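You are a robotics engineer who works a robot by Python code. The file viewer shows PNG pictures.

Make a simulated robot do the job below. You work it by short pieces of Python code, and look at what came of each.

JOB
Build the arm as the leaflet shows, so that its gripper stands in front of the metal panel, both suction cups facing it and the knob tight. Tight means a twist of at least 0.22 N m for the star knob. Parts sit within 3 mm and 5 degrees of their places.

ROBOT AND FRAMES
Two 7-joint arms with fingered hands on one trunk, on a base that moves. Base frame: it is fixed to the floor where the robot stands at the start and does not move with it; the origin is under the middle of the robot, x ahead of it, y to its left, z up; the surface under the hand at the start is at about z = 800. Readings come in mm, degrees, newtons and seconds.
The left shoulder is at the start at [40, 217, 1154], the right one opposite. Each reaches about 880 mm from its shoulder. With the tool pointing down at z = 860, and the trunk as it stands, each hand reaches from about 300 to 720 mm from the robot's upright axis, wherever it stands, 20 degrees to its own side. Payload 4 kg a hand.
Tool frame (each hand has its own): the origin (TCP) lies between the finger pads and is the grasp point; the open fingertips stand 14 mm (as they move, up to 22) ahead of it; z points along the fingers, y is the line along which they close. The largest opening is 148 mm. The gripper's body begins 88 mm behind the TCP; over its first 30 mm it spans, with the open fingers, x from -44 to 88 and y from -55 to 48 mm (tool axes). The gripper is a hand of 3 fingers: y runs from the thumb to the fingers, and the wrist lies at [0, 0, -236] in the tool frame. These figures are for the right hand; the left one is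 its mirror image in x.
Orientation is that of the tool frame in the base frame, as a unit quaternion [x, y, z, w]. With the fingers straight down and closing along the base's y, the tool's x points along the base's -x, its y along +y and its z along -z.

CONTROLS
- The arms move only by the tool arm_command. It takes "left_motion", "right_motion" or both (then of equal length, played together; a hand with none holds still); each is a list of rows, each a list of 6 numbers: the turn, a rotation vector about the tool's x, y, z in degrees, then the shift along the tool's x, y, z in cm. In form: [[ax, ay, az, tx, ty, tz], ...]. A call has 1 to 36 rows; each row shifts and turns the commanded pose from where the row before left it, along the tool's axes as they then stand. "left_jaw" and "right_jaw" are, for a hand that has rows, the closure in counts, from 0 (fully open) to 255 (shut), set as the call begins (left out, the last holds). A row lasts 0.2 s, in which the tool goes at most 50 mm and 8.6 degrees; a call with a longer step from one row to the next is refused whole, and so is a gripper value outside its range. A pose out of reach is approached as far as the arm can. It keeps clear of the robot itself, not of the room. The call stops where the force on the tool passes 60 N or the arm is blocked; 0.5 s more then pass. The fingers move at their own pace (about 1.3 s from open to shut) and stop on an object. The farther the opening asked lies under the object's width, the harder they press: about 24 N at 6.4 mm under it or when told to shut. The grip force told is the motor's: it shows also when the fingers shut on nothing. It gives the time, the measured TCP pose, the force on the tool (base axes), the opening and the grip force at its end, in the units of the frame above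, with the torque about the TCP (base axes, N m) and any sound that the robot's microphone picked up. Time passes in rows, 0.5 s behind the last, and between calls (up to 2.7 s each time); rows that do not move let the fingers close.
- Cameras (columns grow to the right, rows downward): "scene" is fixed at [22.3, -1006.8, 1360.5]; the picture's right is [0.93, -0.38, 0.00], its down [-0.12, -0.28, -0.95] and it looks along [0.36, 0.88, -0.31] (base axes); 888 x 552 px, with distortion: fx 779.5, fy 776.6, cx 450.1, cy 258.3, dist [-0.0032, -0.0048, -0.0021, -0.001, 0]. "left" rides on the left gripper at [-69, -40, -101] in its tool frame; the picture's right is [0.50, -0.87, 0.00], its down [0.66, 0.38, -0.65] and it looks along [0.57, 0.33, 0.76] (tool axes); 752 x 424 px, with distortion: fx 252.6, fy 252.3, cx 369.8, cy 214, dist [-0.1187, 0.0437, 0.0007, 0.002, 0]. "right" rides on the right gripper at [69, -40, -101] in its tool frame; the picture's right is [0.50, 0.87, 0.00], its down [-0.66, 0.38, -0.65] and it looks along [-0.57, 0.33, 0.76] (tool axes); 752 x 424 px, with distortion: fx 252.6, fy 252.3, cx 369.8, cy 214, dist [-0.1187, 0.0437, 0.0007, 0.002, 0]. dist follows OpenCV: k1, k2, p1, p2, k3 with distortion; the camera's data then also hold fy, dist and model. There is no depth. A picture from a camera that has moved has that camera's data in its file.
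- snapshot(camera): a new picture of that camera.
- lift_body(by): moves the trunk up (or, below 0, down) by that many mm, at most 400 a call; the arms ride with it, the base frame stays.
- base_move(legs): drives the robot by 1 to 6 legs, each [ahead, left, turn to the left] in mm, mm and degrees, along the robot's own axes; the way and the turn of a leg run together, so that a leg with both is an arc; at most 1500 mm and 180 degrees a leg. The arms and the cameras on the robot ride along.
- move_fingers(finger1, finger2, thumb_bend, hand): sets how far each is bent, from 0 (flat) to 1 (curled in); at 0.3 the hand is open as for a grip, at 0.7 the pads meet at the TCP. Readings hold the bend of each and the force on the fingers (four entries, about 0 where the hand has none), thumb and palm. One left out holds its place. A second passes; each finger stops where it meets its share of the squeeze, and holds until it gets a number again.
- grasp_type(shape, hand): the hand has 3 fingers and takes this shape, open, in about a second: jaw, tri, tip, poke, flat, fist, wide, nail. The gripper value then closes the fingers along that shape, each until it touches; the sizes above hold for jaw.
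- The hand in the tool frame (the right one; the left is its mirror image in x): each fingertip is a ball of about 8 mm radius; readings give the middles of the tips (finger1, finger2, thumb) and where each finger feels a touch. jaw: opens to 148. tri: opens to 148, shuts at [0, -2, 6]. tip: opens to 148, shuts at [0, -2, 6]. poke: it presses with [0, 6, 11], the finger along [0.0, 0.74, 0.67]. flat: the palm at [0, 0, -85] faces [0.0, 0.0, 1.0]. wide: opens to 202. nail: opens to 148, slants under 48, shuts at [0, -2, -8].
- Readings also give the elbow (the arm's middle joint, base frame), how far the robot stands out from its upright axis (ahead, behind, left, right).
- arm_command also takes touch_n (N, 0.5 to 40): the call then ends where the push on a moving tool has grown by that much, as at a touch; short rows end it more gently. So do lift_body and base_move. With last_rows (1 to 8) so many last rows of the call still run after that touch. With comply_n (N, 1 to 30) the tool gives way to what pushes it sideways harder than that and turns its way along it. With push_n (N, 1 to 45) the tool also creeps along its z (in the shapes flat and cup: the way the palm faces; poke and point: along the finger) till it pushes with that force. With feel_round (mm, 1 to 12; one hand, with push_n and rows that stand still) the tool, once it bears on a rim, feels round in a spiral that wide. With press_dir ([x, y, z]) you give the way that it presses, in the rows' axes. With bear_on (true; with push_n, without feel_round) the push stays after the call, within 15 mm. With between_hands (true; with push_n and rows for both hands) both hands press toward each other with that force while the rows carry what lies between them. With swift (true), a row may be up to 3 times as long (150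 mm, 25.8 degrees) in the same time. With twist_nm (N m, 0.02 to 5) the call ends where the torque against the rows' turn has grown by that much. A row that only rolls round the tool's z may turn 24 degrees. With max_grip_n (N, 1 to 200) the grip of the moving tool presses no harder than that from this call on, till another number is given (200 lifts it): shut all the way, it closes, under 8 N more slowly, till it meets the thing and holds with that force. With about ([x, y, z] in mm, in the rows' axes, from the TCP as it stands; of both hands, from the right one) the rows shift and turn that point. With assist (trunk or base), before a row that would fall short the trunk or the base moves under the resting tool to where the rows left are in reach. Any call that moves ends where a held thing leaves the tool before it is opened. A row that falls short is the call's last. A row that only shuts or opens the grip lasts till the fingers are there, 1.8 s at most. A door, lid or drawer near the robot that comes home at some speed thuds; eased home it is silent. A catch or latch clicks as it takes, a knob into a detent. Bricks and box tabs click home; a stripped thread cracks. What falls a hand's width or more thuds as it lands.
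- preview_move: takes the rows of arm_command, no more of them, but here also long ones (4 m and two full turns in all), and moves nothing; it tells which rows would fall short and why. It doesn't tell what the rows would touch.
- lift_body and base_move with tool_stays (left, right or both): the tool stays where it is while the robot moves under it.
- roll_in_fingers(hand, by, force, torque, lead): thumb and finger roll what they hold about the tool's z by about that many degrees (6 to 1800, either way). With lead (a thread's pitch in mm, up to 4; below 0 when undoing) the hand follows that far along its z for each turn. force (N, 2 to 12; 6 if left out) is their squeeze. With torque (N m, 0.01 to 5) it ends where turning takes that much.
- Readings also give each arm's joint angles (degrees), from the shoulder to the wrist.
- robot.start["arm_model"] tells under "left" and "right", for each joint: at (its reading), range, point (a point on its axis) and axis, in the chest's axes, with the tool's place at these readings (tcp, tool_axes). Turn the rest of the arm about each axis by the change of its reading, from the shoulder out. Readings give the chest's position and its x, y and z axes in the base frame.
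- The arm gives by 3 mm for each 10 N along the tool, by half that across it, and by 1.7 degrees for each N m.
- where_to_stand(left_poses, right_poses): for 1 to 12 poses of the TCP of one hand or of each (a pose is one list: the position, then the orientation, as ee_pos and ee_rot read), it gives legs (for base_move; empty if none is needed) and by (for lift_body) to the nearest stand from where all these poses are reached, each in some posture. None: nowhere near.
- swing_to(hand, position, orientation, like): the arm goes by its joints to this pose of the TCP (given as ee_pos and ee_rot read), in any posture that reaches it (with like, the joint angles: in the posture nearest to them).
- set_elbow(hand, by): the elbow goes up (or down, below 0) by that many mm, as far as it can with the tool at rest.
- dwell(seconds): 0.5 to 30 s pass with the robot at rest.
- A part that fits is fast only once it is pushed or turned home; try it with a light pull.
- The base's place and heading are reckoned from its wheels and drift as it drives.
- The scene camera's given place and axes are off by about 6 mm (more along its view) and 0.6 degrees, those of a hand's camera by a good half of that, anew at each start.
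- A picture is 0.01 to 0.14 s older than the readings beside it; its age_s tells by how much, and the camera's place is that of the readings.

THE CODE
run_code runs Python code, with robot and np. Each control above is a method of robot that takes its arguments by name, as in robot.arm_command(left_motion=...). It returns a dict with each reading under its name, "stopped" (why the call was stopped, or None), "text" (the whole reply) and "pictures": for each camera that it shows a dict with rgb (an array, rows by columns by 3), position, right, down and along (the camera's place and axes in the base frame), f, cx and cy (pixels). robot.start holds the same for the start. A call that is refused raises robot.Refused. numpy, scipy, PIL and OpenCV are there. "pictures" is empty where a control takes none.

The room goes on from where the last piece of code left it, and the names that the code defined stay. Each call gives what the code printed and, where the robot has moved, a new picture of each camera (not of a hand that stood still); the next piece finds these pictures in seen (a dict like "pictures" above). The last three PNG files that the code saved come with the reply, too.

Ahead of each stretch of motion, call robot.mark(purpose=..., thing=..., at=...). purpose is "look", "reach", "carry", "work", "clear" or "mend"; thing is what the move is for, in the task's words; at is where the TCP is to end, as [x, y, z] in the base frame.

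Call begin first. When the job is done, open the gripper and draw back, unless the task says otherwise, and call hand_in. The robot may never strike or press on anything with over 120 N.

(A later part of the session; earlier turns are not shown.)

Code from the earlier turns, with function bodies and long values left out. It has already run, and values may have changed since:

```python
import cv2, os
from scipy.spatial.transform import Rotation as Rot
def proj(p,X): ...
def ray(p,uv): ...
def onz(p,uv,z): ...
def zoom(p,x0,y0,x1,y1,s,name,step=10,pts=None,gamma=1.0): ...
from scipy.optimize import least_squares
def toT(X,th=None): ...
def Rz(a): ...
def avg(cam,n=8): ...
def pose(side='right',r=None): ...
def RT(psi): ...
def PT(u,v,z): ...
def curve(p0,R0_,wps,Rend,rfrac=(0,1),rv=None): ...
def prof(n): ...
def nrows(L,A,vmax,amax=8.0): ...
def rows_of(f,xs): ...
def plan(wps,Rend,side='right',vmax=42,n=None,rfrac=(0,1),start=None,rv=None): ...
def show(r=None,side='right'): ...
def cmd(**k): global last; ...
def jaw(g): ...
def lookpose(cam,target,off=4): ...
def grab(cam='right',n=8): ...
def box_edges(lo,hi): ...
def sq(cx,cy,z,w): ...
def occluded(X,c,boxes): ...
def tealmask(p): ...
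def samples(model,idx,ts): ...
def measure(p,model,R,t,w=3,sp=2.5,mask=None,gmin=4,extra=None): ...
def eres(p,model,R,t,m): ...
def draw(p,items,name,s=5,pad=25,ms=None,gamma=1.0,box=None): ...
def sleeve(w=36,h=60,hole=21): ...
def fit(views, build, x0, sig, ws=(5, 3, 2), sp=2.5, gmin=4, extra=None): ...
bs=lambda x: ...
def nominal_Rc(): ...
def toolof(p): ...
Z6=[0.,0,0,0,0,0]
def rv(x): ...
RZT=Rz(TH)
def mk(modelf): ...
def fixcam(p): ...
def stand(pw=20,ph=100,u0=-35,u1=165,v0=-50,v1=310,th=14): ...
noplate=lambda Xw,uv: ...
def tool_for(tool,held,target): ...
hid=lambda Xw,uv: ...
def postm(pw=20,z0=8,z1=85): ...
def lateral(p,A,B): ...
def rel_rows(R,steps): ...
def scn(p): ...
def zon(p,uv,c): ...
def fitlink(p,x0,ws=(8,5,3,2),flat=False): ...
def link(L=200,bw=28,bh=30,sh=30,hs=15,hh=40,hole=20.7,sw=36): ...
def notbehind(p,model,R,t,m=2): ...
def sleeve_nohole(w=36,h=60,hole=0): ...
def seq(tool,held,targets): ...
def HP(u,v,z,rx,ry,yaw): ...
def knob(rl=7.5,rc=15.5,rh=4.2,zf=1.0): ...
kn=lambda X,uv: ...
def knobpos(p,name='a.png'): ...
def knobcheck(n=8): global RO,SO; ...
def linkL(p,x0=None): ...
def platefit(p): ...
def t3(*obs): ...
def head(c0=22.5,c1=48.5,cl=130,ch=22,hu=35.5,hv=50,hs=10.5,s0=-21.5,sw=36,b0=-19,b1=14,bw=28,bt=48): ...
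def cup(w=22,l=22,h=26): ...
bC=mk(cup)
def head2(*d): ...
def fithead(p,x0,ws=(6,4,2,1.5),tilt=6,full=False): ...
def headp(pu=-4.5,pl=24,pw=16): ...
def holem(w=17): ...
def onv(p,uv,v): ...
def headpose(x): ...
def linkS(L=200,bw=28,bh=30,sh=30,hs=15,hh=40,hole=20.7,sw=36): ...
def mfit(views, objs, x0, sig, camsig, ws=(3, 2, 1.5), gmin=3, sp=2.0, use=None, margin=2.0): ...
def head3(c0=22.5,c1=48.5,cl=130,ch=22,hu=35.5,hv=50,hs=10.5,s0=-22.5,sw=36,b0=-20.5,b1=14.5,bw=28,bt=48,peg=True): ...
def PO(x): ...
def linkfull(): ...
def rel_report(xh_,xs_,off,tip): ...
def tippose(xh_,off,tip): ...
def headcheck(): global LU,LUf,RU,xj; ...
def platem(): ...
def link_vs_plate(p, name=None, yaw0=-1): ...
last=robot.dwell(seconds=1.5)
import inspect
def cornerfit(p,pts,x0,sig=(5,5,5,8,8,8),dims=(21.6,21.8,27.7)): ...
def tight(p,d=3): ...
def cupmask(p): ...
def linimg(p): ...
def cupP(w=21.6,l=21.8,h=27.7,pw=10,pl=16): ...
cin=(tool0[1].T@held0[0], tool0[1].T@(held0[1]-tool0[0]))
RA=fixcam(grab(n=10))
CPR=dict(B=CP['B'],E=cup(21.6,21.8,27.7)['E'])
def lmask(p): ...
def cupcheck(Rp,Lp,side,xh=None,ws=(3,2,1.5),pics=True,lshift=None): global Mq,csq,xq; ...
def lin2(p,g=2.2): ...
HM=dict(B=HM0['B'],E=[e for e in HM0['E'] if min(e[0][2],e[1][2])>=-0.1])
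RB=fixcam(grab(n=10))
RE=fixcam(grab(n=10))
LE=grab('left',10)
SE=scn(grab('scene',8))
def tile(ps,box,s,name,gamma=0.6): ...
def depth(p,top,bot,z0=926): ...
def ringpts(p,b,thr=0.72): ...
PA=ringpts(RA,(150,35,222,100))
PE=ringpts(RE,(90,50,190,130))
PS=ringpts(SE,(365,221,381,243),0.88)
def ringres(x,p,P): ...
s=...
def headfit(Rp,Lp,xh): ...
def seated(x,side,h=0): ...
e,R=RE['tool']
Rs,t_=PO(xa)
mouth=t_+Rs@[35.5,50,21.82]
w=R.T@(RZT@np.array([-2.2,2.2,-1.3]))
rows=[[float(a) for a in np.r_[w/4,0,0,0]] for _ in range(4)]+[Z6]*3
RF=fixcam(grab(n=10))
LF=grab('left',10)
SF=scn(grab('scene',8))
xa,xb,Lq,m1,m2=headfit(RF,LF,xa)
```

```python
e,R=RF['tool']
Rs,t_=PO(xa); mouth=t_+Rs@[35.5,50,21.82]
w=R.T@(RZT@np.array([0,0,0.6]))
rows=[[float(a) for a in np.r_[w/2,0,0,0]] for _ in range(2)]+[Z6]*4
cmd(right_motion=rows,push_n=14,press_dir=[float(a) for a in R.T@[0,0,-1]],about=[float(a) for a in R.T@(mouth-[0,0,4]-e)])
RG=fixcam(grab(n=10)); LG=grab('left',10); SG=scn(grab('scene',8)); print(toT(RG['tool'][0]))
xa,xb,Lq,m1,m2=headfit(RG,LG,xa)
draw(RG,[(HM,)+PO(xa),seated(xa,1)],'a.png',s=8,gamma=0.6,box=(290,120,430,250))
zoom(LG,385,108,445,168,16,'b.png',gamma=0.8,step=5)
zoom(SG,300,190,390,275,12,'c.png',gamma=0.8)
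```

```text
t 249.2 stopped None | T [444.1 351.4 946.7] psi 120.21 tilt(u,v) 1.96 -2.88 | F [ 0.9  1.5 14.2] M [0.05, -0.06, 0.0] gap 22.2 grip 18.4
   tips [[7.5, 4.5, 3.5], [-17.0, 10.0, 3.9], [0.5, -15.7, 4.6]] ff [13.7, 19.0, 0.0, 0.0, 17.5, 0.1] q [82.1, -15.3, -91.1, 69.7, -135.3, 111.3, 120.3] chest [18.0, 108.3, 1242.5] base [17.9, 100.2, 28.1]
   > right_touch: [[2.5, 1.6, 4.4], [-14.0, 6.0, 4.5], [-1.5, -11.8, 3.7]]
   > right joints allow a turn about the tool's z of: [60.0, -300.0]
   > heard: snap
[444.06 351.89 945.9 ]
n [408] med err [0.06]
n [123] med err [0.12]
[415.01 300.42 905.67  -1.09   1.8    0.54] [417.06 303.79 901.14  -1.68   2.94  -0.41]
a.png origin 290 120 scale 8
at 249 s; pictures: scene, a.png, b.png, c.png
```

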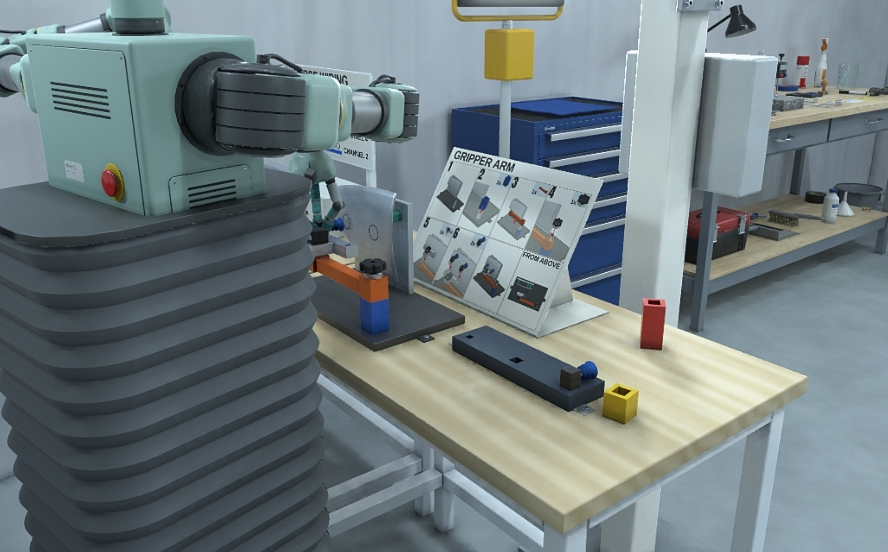

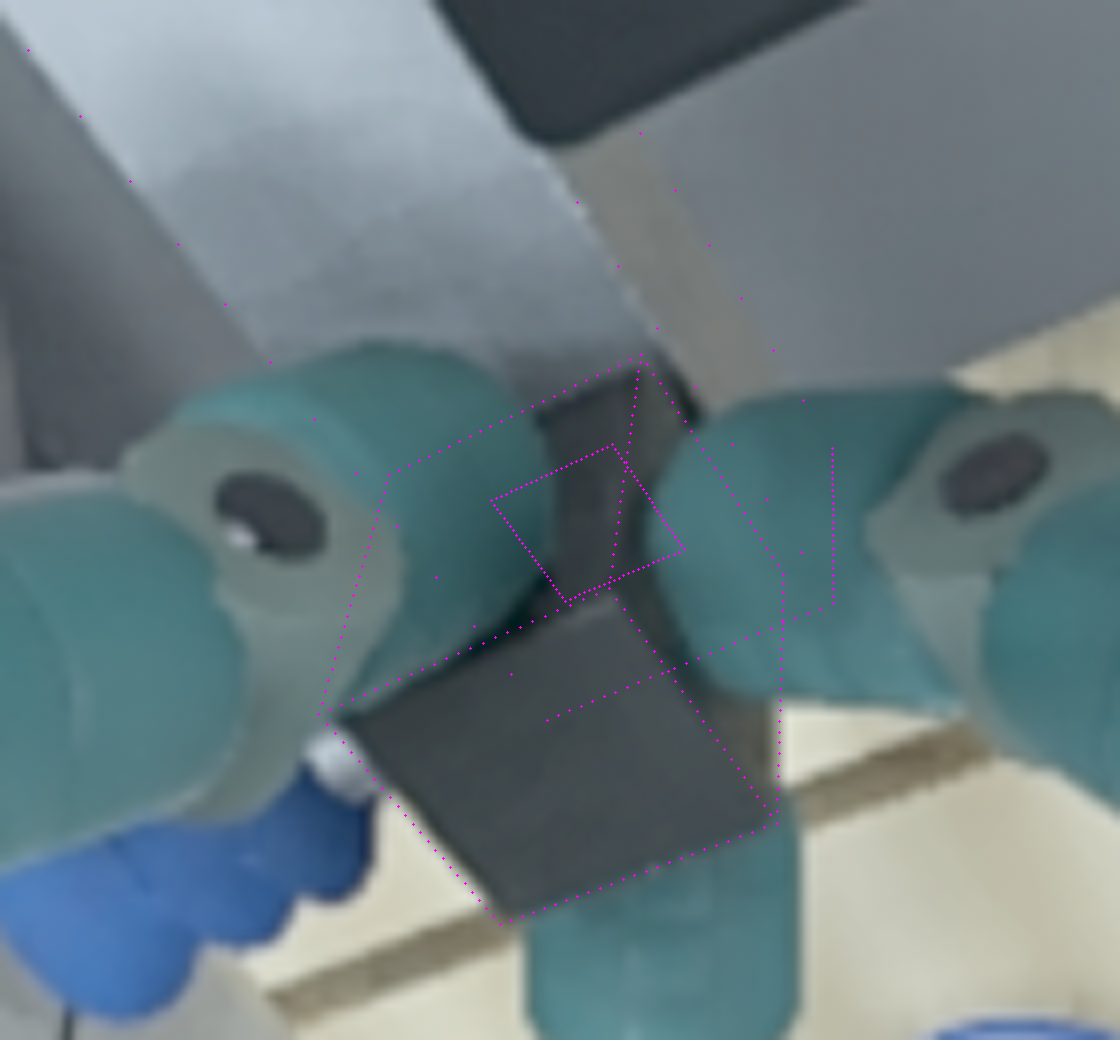

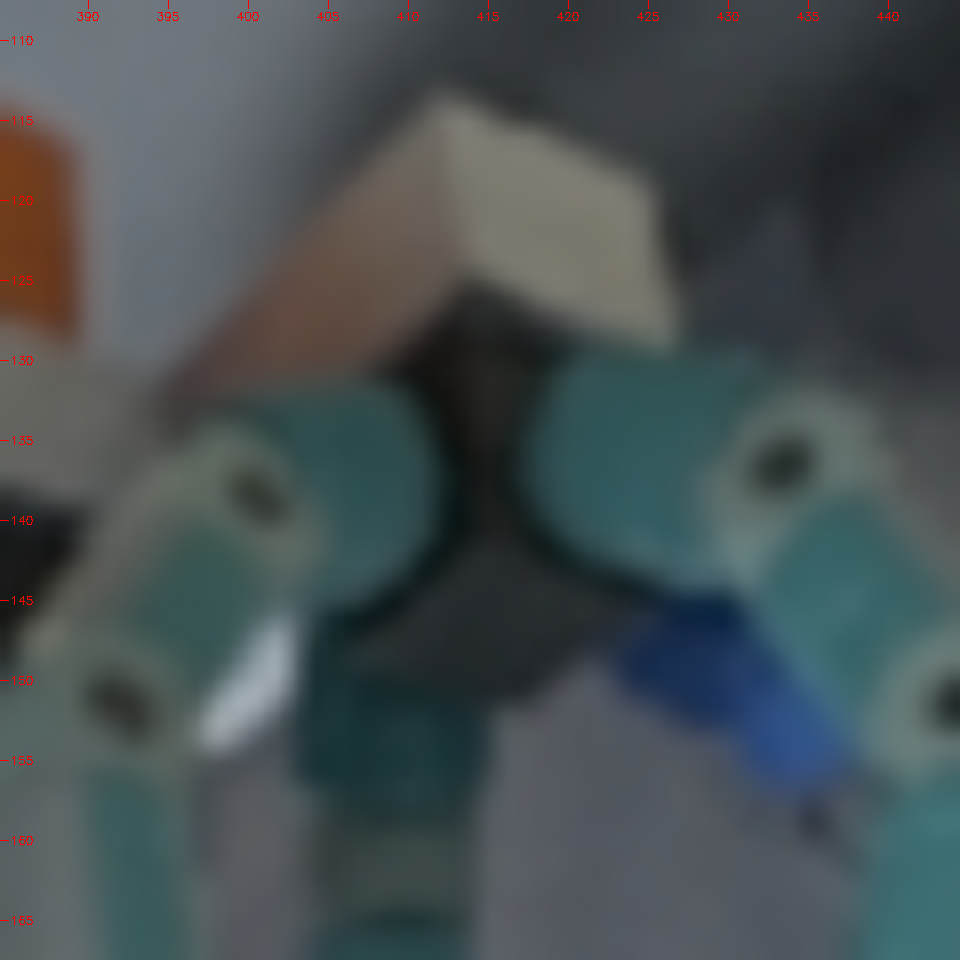

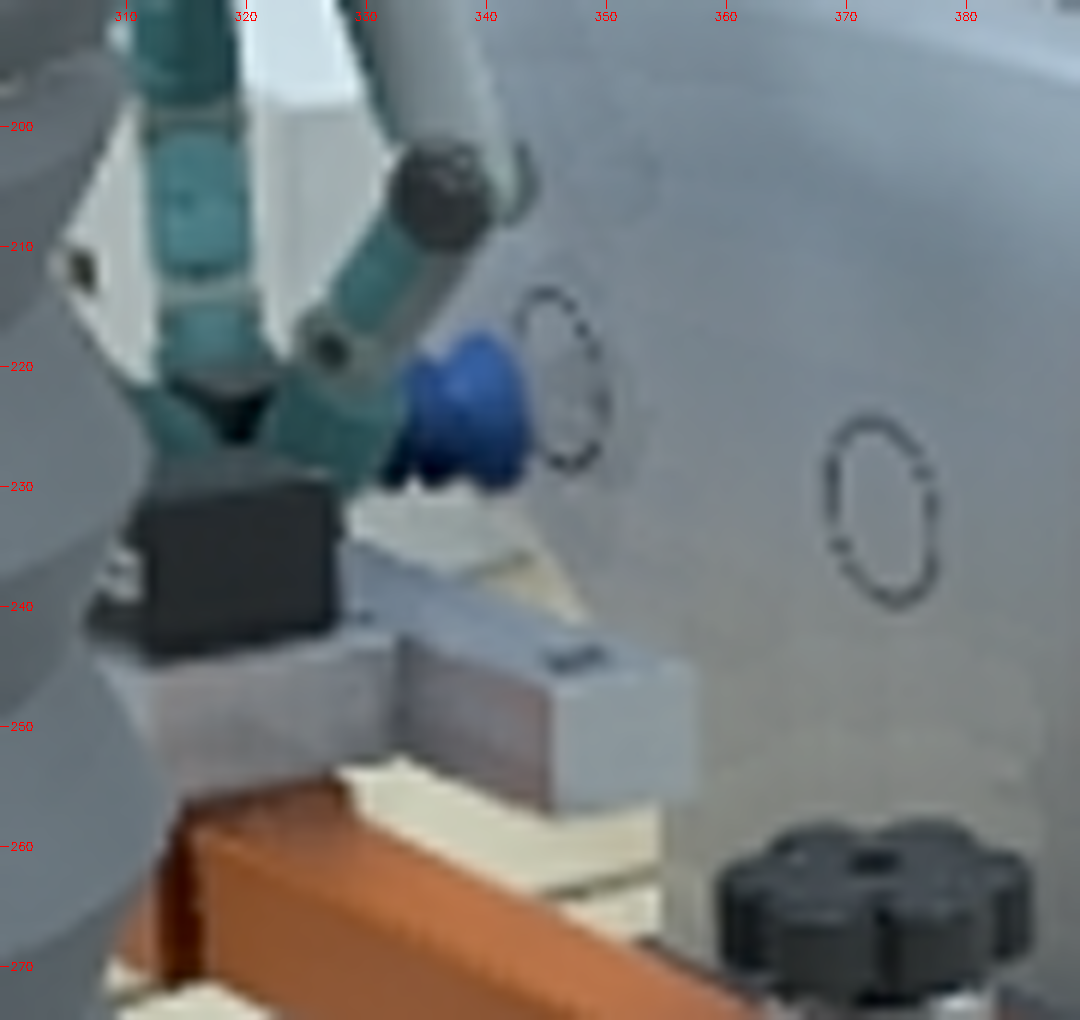

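```python
e,R=RG['tool']
robot.mark(purpose='clear',thing='suction cup',at=[float(a) for a in PT(442,351,990)])
r1=rel_rows(R,[(0,0,2.5),(0,0,2.5),(0,0,1),(0,0,4),(-0.5,0,10),(-1,0,20)])
cmd(right_motion=r1,right_jaw=jaw(50))
RH=fixcam(grab(n=10)); LH=grab('left',10); SH=scn(grab('scene',8)); print(toT(RH['tool'][0]))
zoom(RH,230,0,470,240,4,'a.png',gamma=0.7,step=20)
zoom(LH,350,100,460,190,10,'b.png',gamma=0.8,step=10)
zoom(SH,300,190,390,275,12,'c.png',gamma=0.8)
```

```text
t 250.8 stopped None | T [442.3 351.  978.1] psi 120.22 tilt(u,v) 1.76 -3.14 | F [0.5 0.2 0.9] M [-0.01, 0.0, 0.01] gap 48.9 grip 0.1
   tips [[28.2, 15.9, 6.3], [-29.5, 17.4, 5.4], [-0.2, -32.9, 6.1]] ff [0.0, 0.0, 0.0, 0.0, 0.1, 0.0] q [86.0, -15.2, -89.7, 71.0, -133.2, 114.1, 119.8] chest [18.0, 108.5, 1242.3] base [17.9, 100.2, 28.1]
   > right joints allow a turn about the tool's z of: [70.0, -300.0]
[443.55 351.7  979.71]
at 251 s; pictures: scene, right, a.png, b.png, c.png
```

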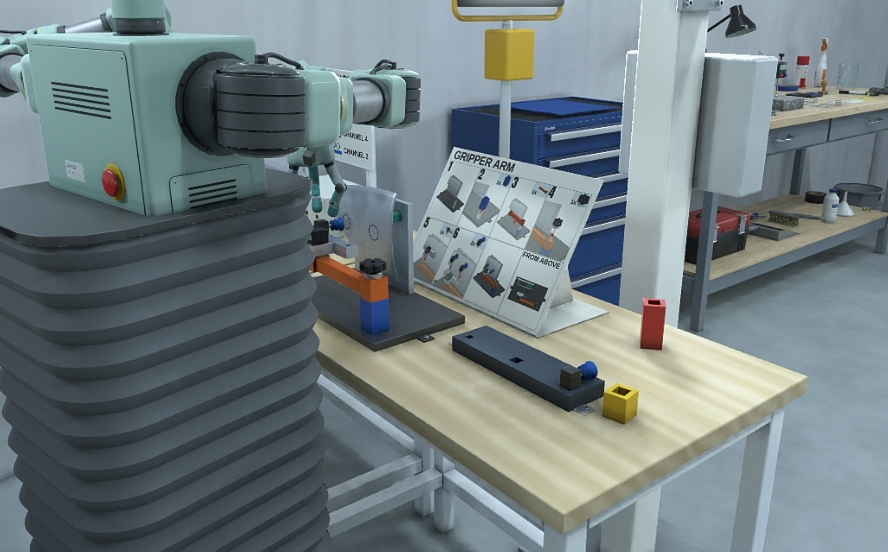

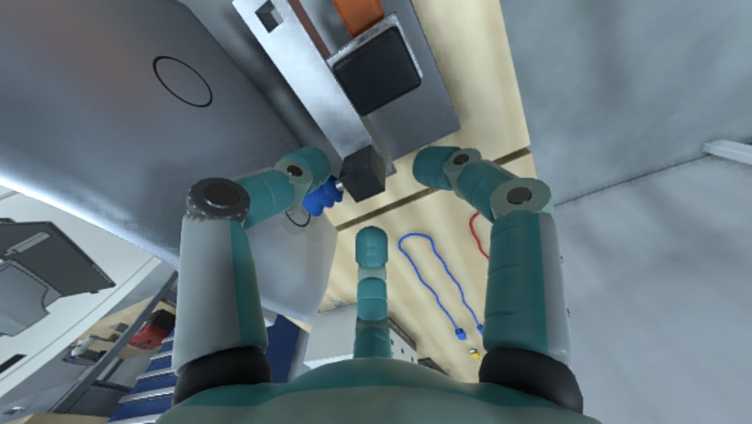

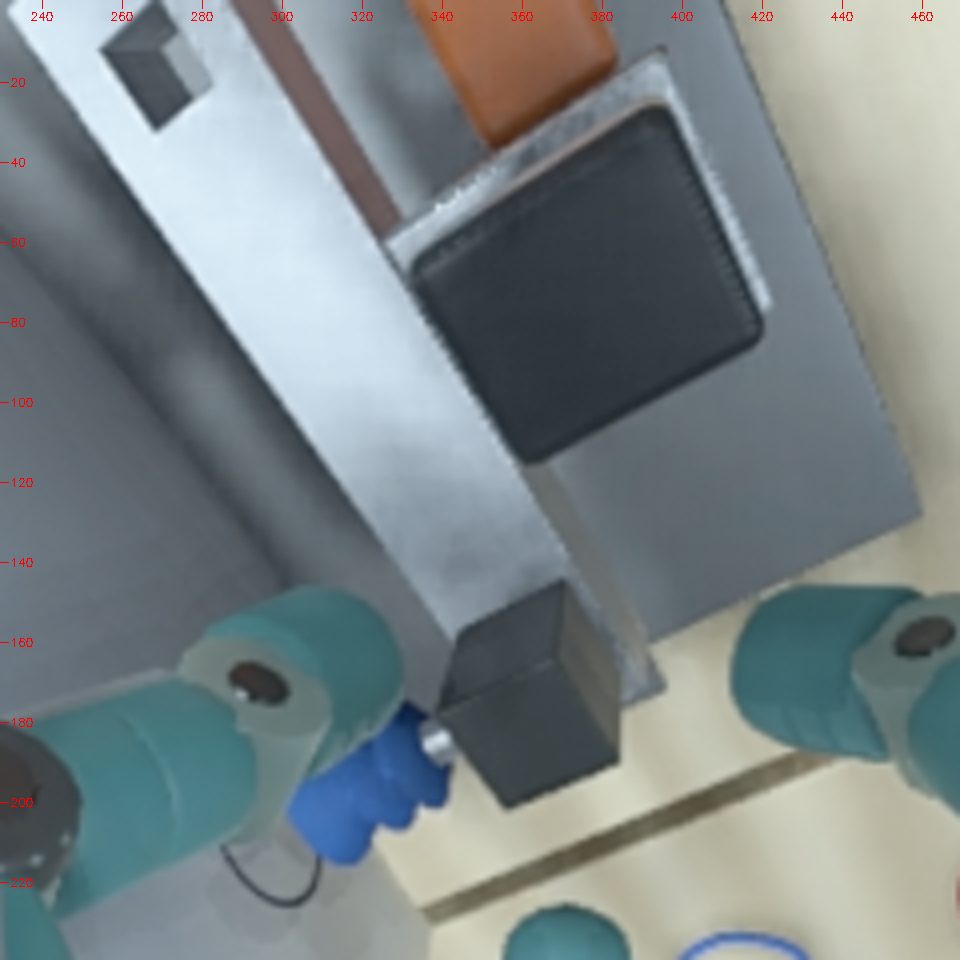

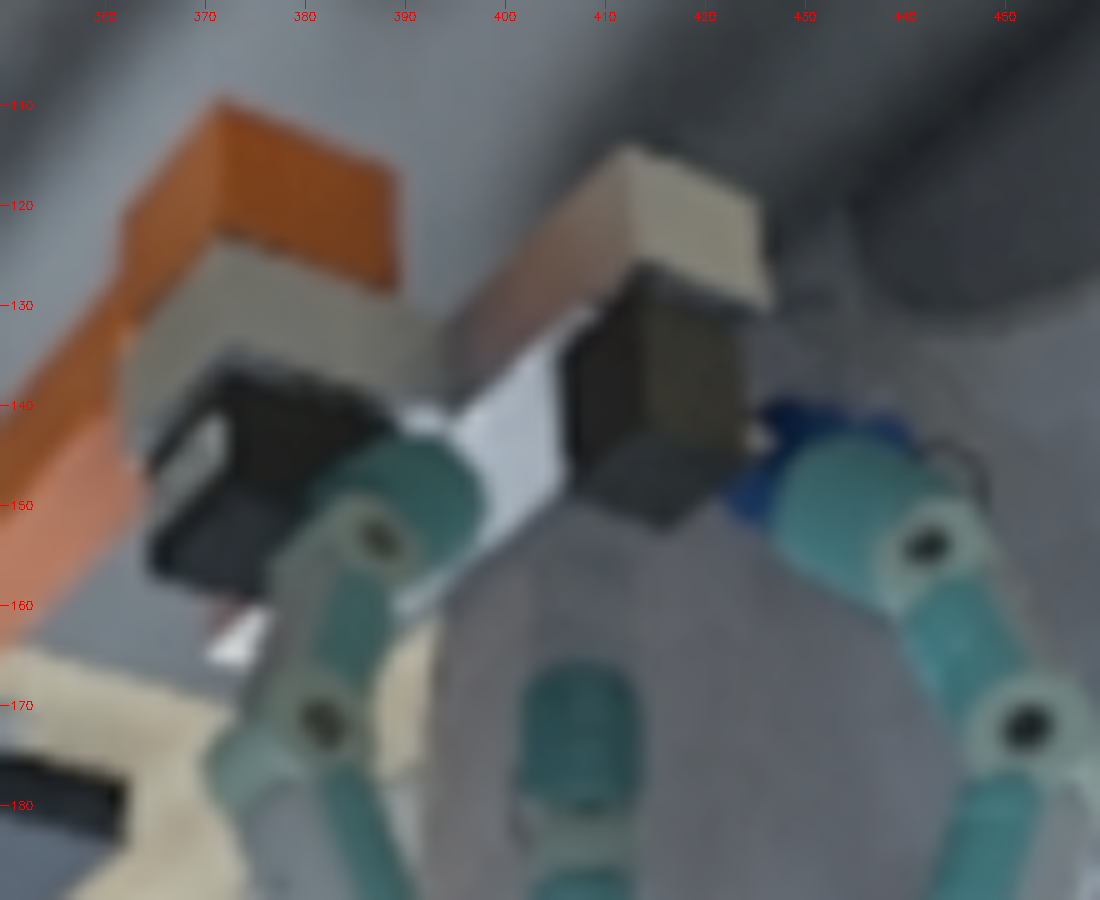

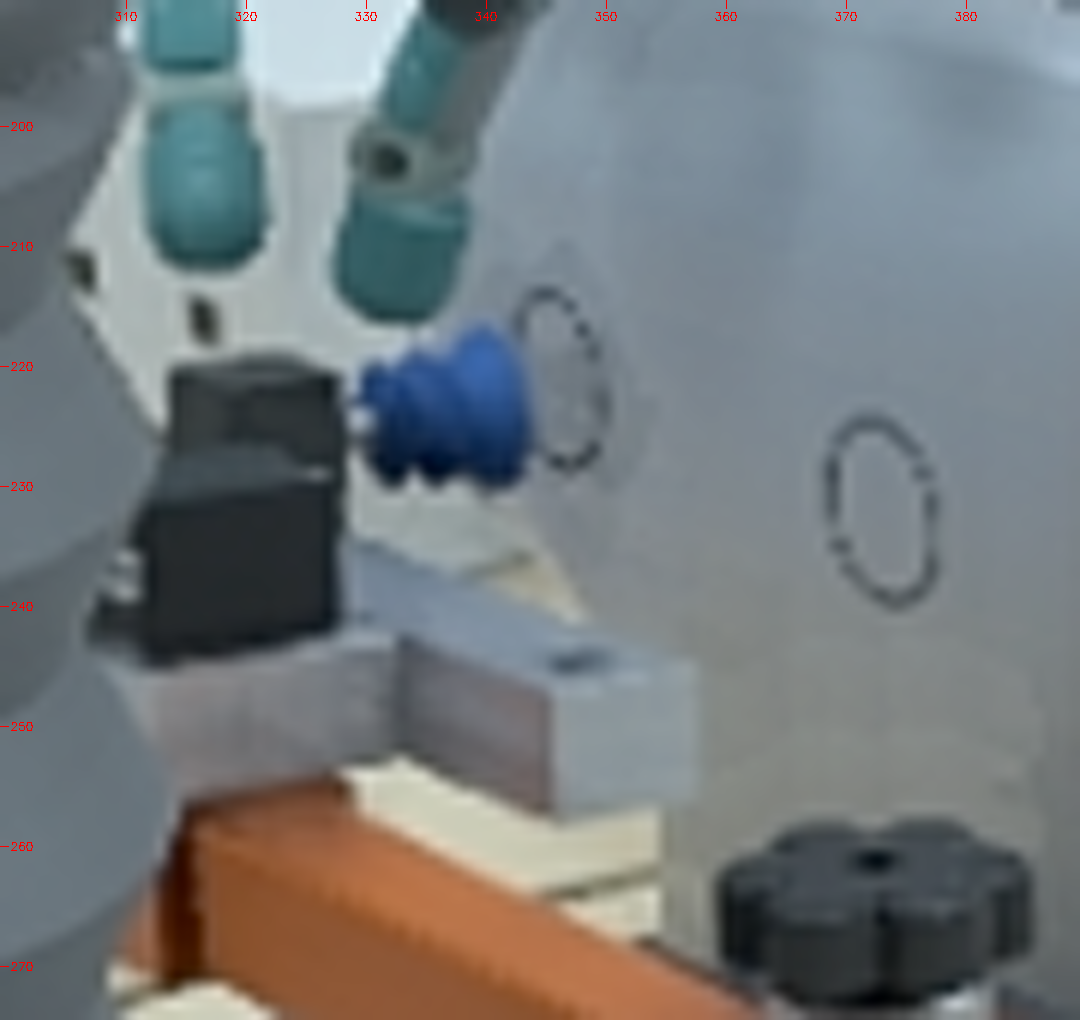

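```python
RH['mask']=tight(RH,5)
ob=[lambda x:(CPR,)+PO(x[:6]),lambda x:(HM,)+PO(x[6:12])]
Rs,t_=PO(xa); c0=np.r_[toT(t_+Rs@[35.5,50,21.82]),xa[3:]]
x,cs,M=mfit([RH],ob,np.r_[c0,xa],[2,2,2,3,3,3,3,3,2,2,2,2],[(0.001,0.001)],ws=(4,3,2,1.5),sp=1.0,gmin=2)
print(x[:12].reshape(2,6)); Rs,ts=PO(x[6:12]); Rc,tc=PO(x[:6]); print('cup in head',Rs.T@(tc-ts)-[35.5,50,21.82],np.degrees(Rot.from_matrix(Rs.T@Rc).as_rotvec()))
xhd=x[6:12]; print('near socket',toT(ts+Rs@[35.5,-50,21.82]))
draw(RH,[o(x) for o in ob],'a.png',s=4,ms=list(M.values()),gamma=0.7,box=(230,0,470,240))
print('link',link_vs_plate(LH)[:3])
e,R=RH['tool']
rows=plan([PT(443,345,1003),PT(445,200,1005),PT(470,-60,985),PT(498,-265,935),PT(500.8,-273.5,900)],RT(120.3),start=RH['tool'],vmax=46,rfrac=(0.05,0.8)); print(len(rows))
print(robot.preview_move(right_motion=rows)['text'])
```

```text
{(0, 0): (176, 0.15), (0, 1): (578, 0.12)}
[[452.89 352.72 925.3   -1.28  -0.01  -1.9 ]
 [416.05 301.04 906.9   -0.42   0.99   0.52]]
cup in head [ 1.48  1.2  -2.41] [-0.85 -1.01 -2.44]
near socket [452.39 251.53 928.45]
a.png origin 230 0 scale 4
{(0, 0): (45, 0.1), (0, 1): (281, 0.17), (0, 2): (25, 0.14)}
link [-0.5  -0.16  0.  ]
17
every row is in reach
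right fingertips at the last pose, as now bent (base frame): [[525.0, -129.0, 894.0], [563.0, -87.0, 894.0], [580.0, -142.0, 894.0]]
at 251 s; pictures: scene, a.png
```

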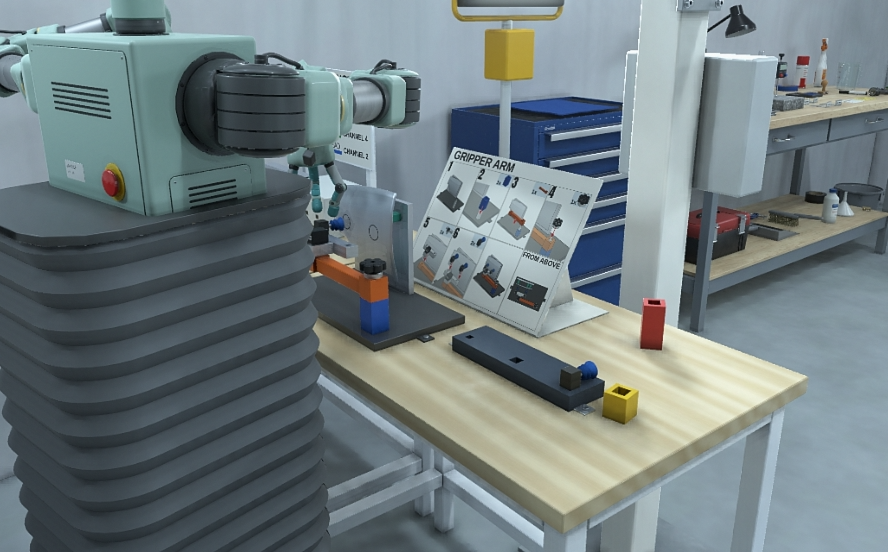

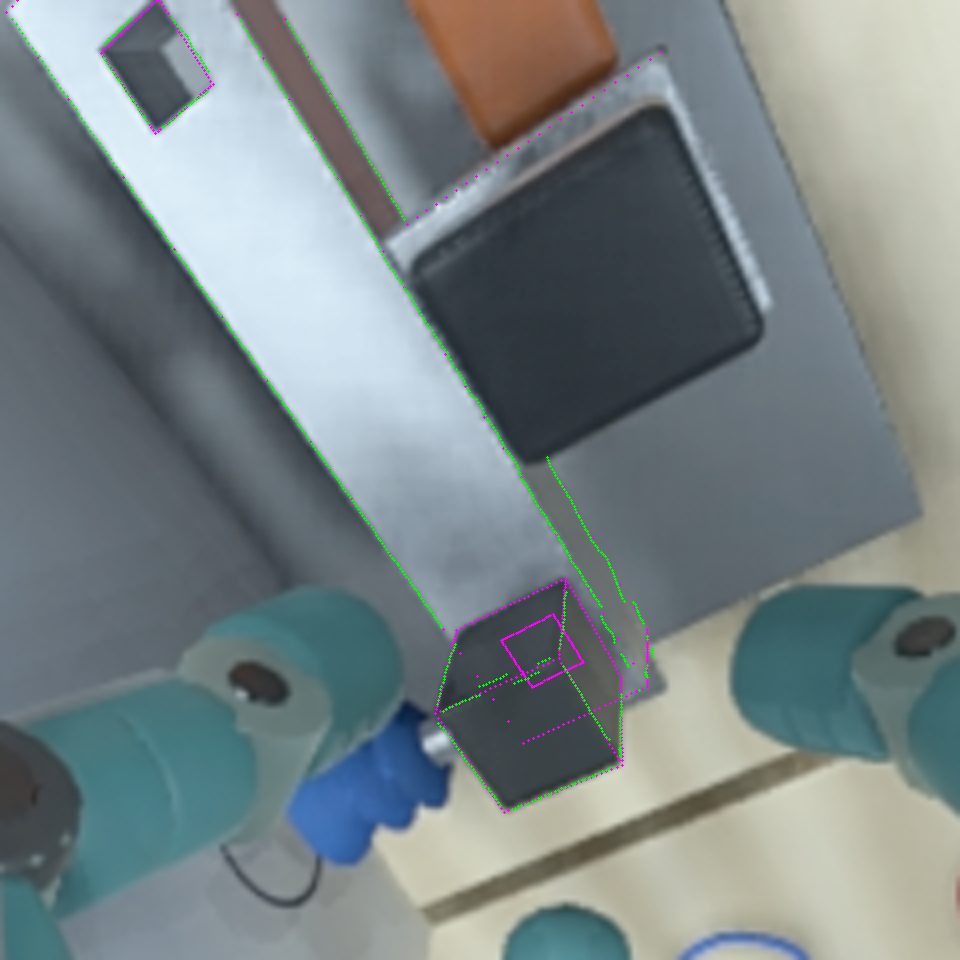

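```python
robot.mark(purpose='reach',thing='second suction cup',at=[float(a) for a in PT(500.8,-273.5,851)])
cmd(right_motion=rows)
RI=fixcam(grab(n=10)); print(toT(RI['tool'][0]))
RI['mask']=tight(RI,5)
x2,ms=fit([RI],bC,[505.3,-273.5,827,0,0,0.3,21.6,21.8,27.7],[5,5,0.3,0.01,0.01,4,0.3,0.3,0.5],ws=(7,5,3,2),sp=1.0,gmin=2); print(x2)
draw(RI,[bC(x2)],'a.png',s=9,ms=ms,gamma=0.6,pad=40)
```

```text
t 255.5 stopped None | T [ 498.4 -273.3  899.5] psi 120.32 tilt(u,v) -0.21 -0.14 | F [-0.5  0.7  0.2] M [0.01, 0.03, 0.03] gap 48.8 grip 0.2
   tips [[28.2, 15.9, 6.3], [-29.5, 17.4, 5.4], [-0.2, -32.9, 6.1]] ff [0.0, 0.0, 0.0, 0.0, 0.0, 0.1] q [71.7, 79.9, -89.7, 111.7, -126.1, 89.3, 78.0] chest [19.4, 104.5, 1243.3] base [17.8, 100.2, 28.1]
   > right joints allow a turn about the tool's z of: [90.0, -250.0]
[ 499.34 -273.31  899.5 ]
n [221] med err [0.18]
[ 507.51 -274.18  826.9     0.      0.      0.69   21.46   21.19   27.5 ]
a.png origin 297 88 scale 8
at 256 s; pictures: scene, right, a.png
```

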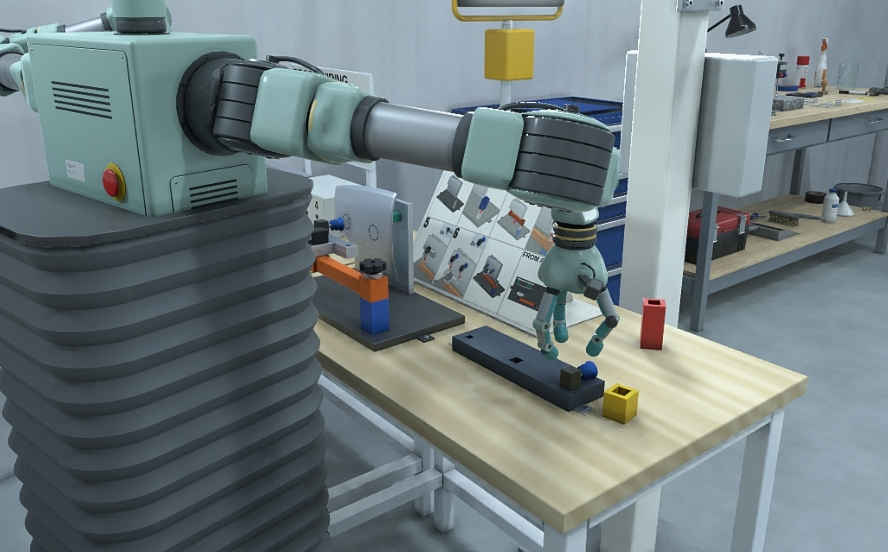

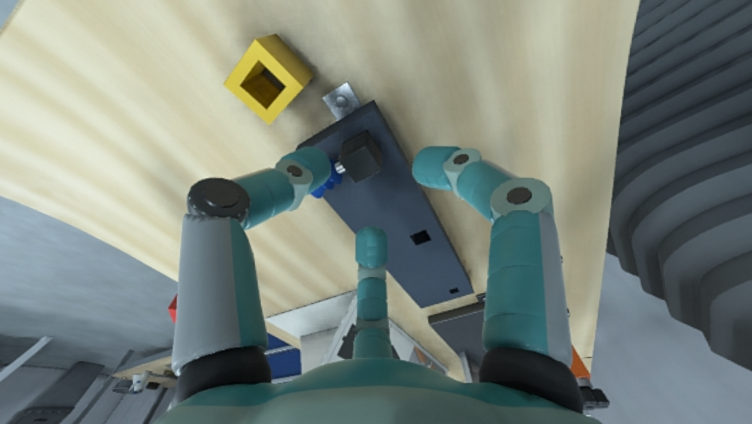

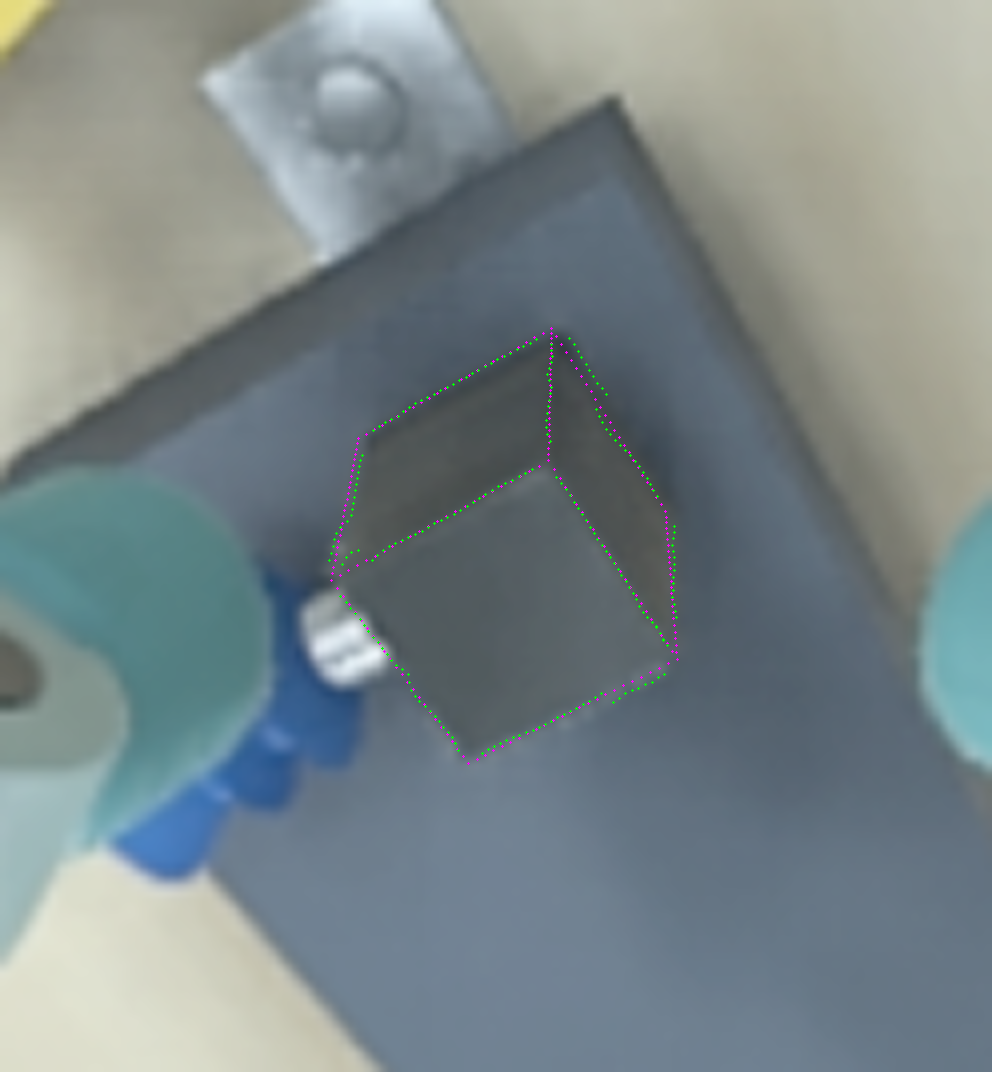

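```python
tgt=PT(502.5,-274.6,851)
rows=plan([PT(502.3,-274.5,880),tgt],RT(120.5),start=RI['tool'],vmax=14)
cmd(right_motion=rows,touch_n=5)
RJ=fixcam(grab(n=8)); print(toT(RJ['tool'][0]))
RJ['mask']=tight(RJ,5)
x3,ms=fit([RJ],bC,x2,[5,5,0.7,0.01,0.01,4,0.01,0.01,0.01],ws=(5,3,2),sp=1.0,gmin=2); print(x3, 'holder - tcp',x3[:3]-toT(RJ['tool'][0]))
draw(RJ,[bC(x3)],'a.png',s=6,ms=ms,gamma=0.6,box=(270,120,470,280))
```

```text
t 258.0 stopped None | T [ 501.5 -273.8  850.9] psi 120.43 tilt(u,v) -0.03 0.23 | F [0.2 0.2 0.2] M [0.04, -0.0, -0.02] gap 48.8 grip 0.0
   tips [[28.2, 15.9, 6.3], [-29.5, 17.4, 5.4], [-0.2, -32.9, 6.1]] ff [0.0, 0.0, 0.0, 0.0, 0.0, 0.0] q [65.5, 77.4, -90.8, 107.3, -125.9, 80.5, 80.8] chest [19.5, 104.6, 1243.3] base [17.8, 100.2, 28.1]
   > right joints allow a turn about the tool's z of: [90.0, -260.0]
[ 501.62 -274.38  851.57]
n [281] med err [0.49]
[ 504.67 -275.27  829.17    0.      0.     -0.29   21.47   21.19   27.5 ] holder - tcp [  3.05  -0.89 -22.4 ]
a.png origin 270 120 scale 6
at 258 s; pictures: scene, right, a.png
```

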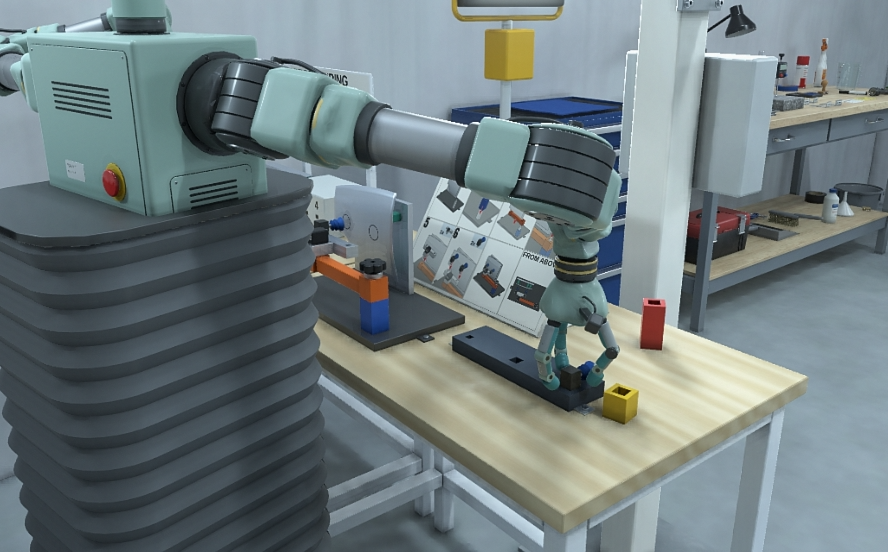

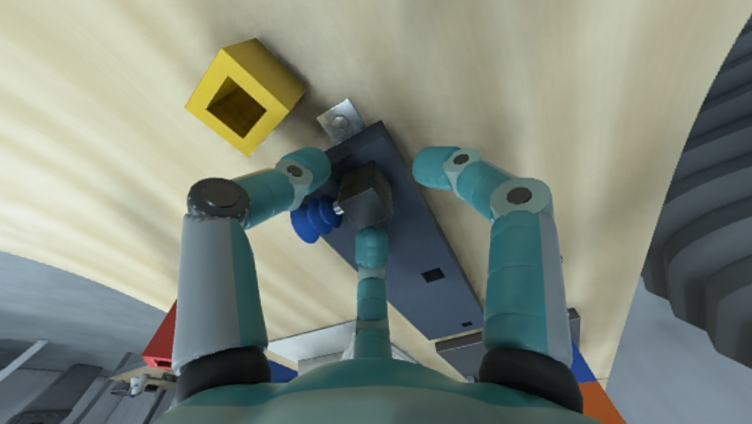

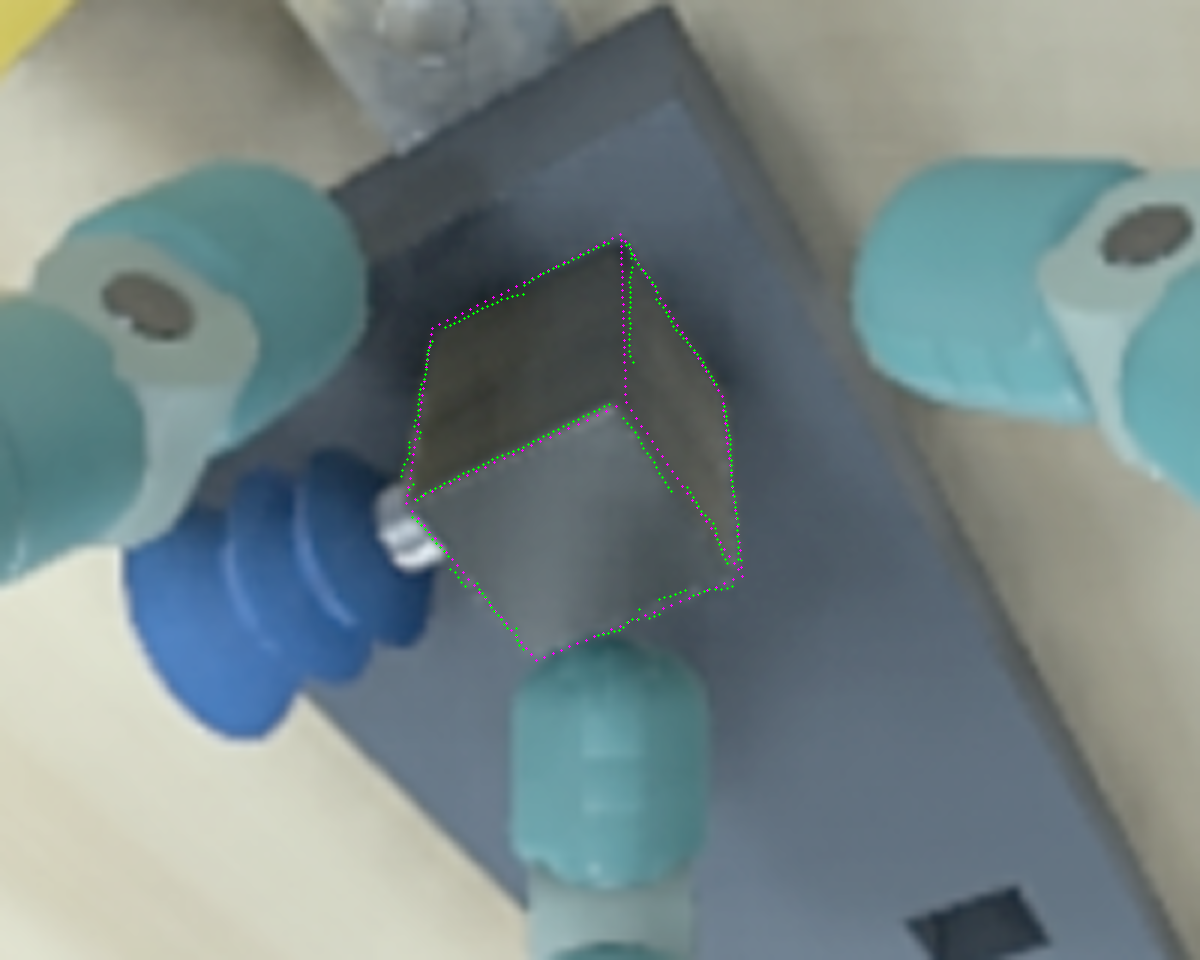

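```python
e,R=RJ['tool']
cmd(right_motion=rel_rows(R,[(-1.0,-0.3,0)])+[Z6]*6,right_jaw=255,max_grip_n=14)
ff=last['right_finger forces']
if min(ff[0],ff[1],ff[4])>2:
    robot.mark(purpose='carry',thing='second suction cup',at=[float(a) for a in PT(447,251.5,951)])
    cmd(right_motion=rel_rows(R,[(0,0,2),(0,0,3),(0,0,4),(0,0,5),(0,0,5),(0,0,5),(0,0,5),(0,0,5)]),touch_n=8)
RK=fixcam(grab(n=10)); SK=scn(grab('scene',8)); print(toT(RK['tool'][0]))
zoom(RK,310,125,420,245,9,'a.png',gamma=0.55)
zoom(SK,535,335,615,400,13,'b.png',gamma=0.7)
```

```text
t 259.9 stopped None | T [ 500.4 -274.6  851.7] psi 120.43 tilt(u,v) -0.03 0.23 | F [0.2 0.4 0.9] M [-0.02, -0.0, 0.02] gap 18.6 grip 9.8
   tips [[7.0, 5.2, 5.7], [-17.9, 10.3, 5.7], [0.0, -17.5, 5.9]] ff [6.0, 6.9, 0.1, 0.0, 7.5, 0.1] q [65.4, 77.6, -90.8, 107.7, -126.0, 80.3, 81.0] chest [19.5, 104.5, 1243.3] base [17.8, 100.2, 28.1]
   > right_touch: [[2.7, 1.9, 5.1], [-14.9, 6.4, 4.7], [-2.8, -11.7, 5.5]]
   > right joints allow a turn about the tool's z of: [90.0, -260.0]
t 261.9 stopped None | T [ 500.4 -275.3  884.4] psi 120.43 tilt(u,v) -0.03 0.23 | F [ 0.7 -0.3 -0.2] M [0.02, 0.03, 0.01] gap 18.5 grip 9.9
   tips [[7.9, 4.3, 3.6], [-17.5, 11.6, 5.2], [0.0, -17.5, 5.9]] ff [8.9, 9.9, 0.0, 0.0, 9.6, 0.1] q [68.8, 79.5, -88.9, 110.4, -125.9, 86.3, 78.5] chest [19.4, 104.5, 1243.3] base [17.8, 100.2, 28.1]
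   > right_touch: [[2.9, 2.3, 5.2], [-14.3, 5.1, 5.6], [-3.2, -11.9, 6.3]]
   > right joints allow a turn about the tool's z of: [90.0, -250.0]
[ 501.04 -274.96  885.11]
at 262 s; pictures: scene, right, a.png, b.png
```

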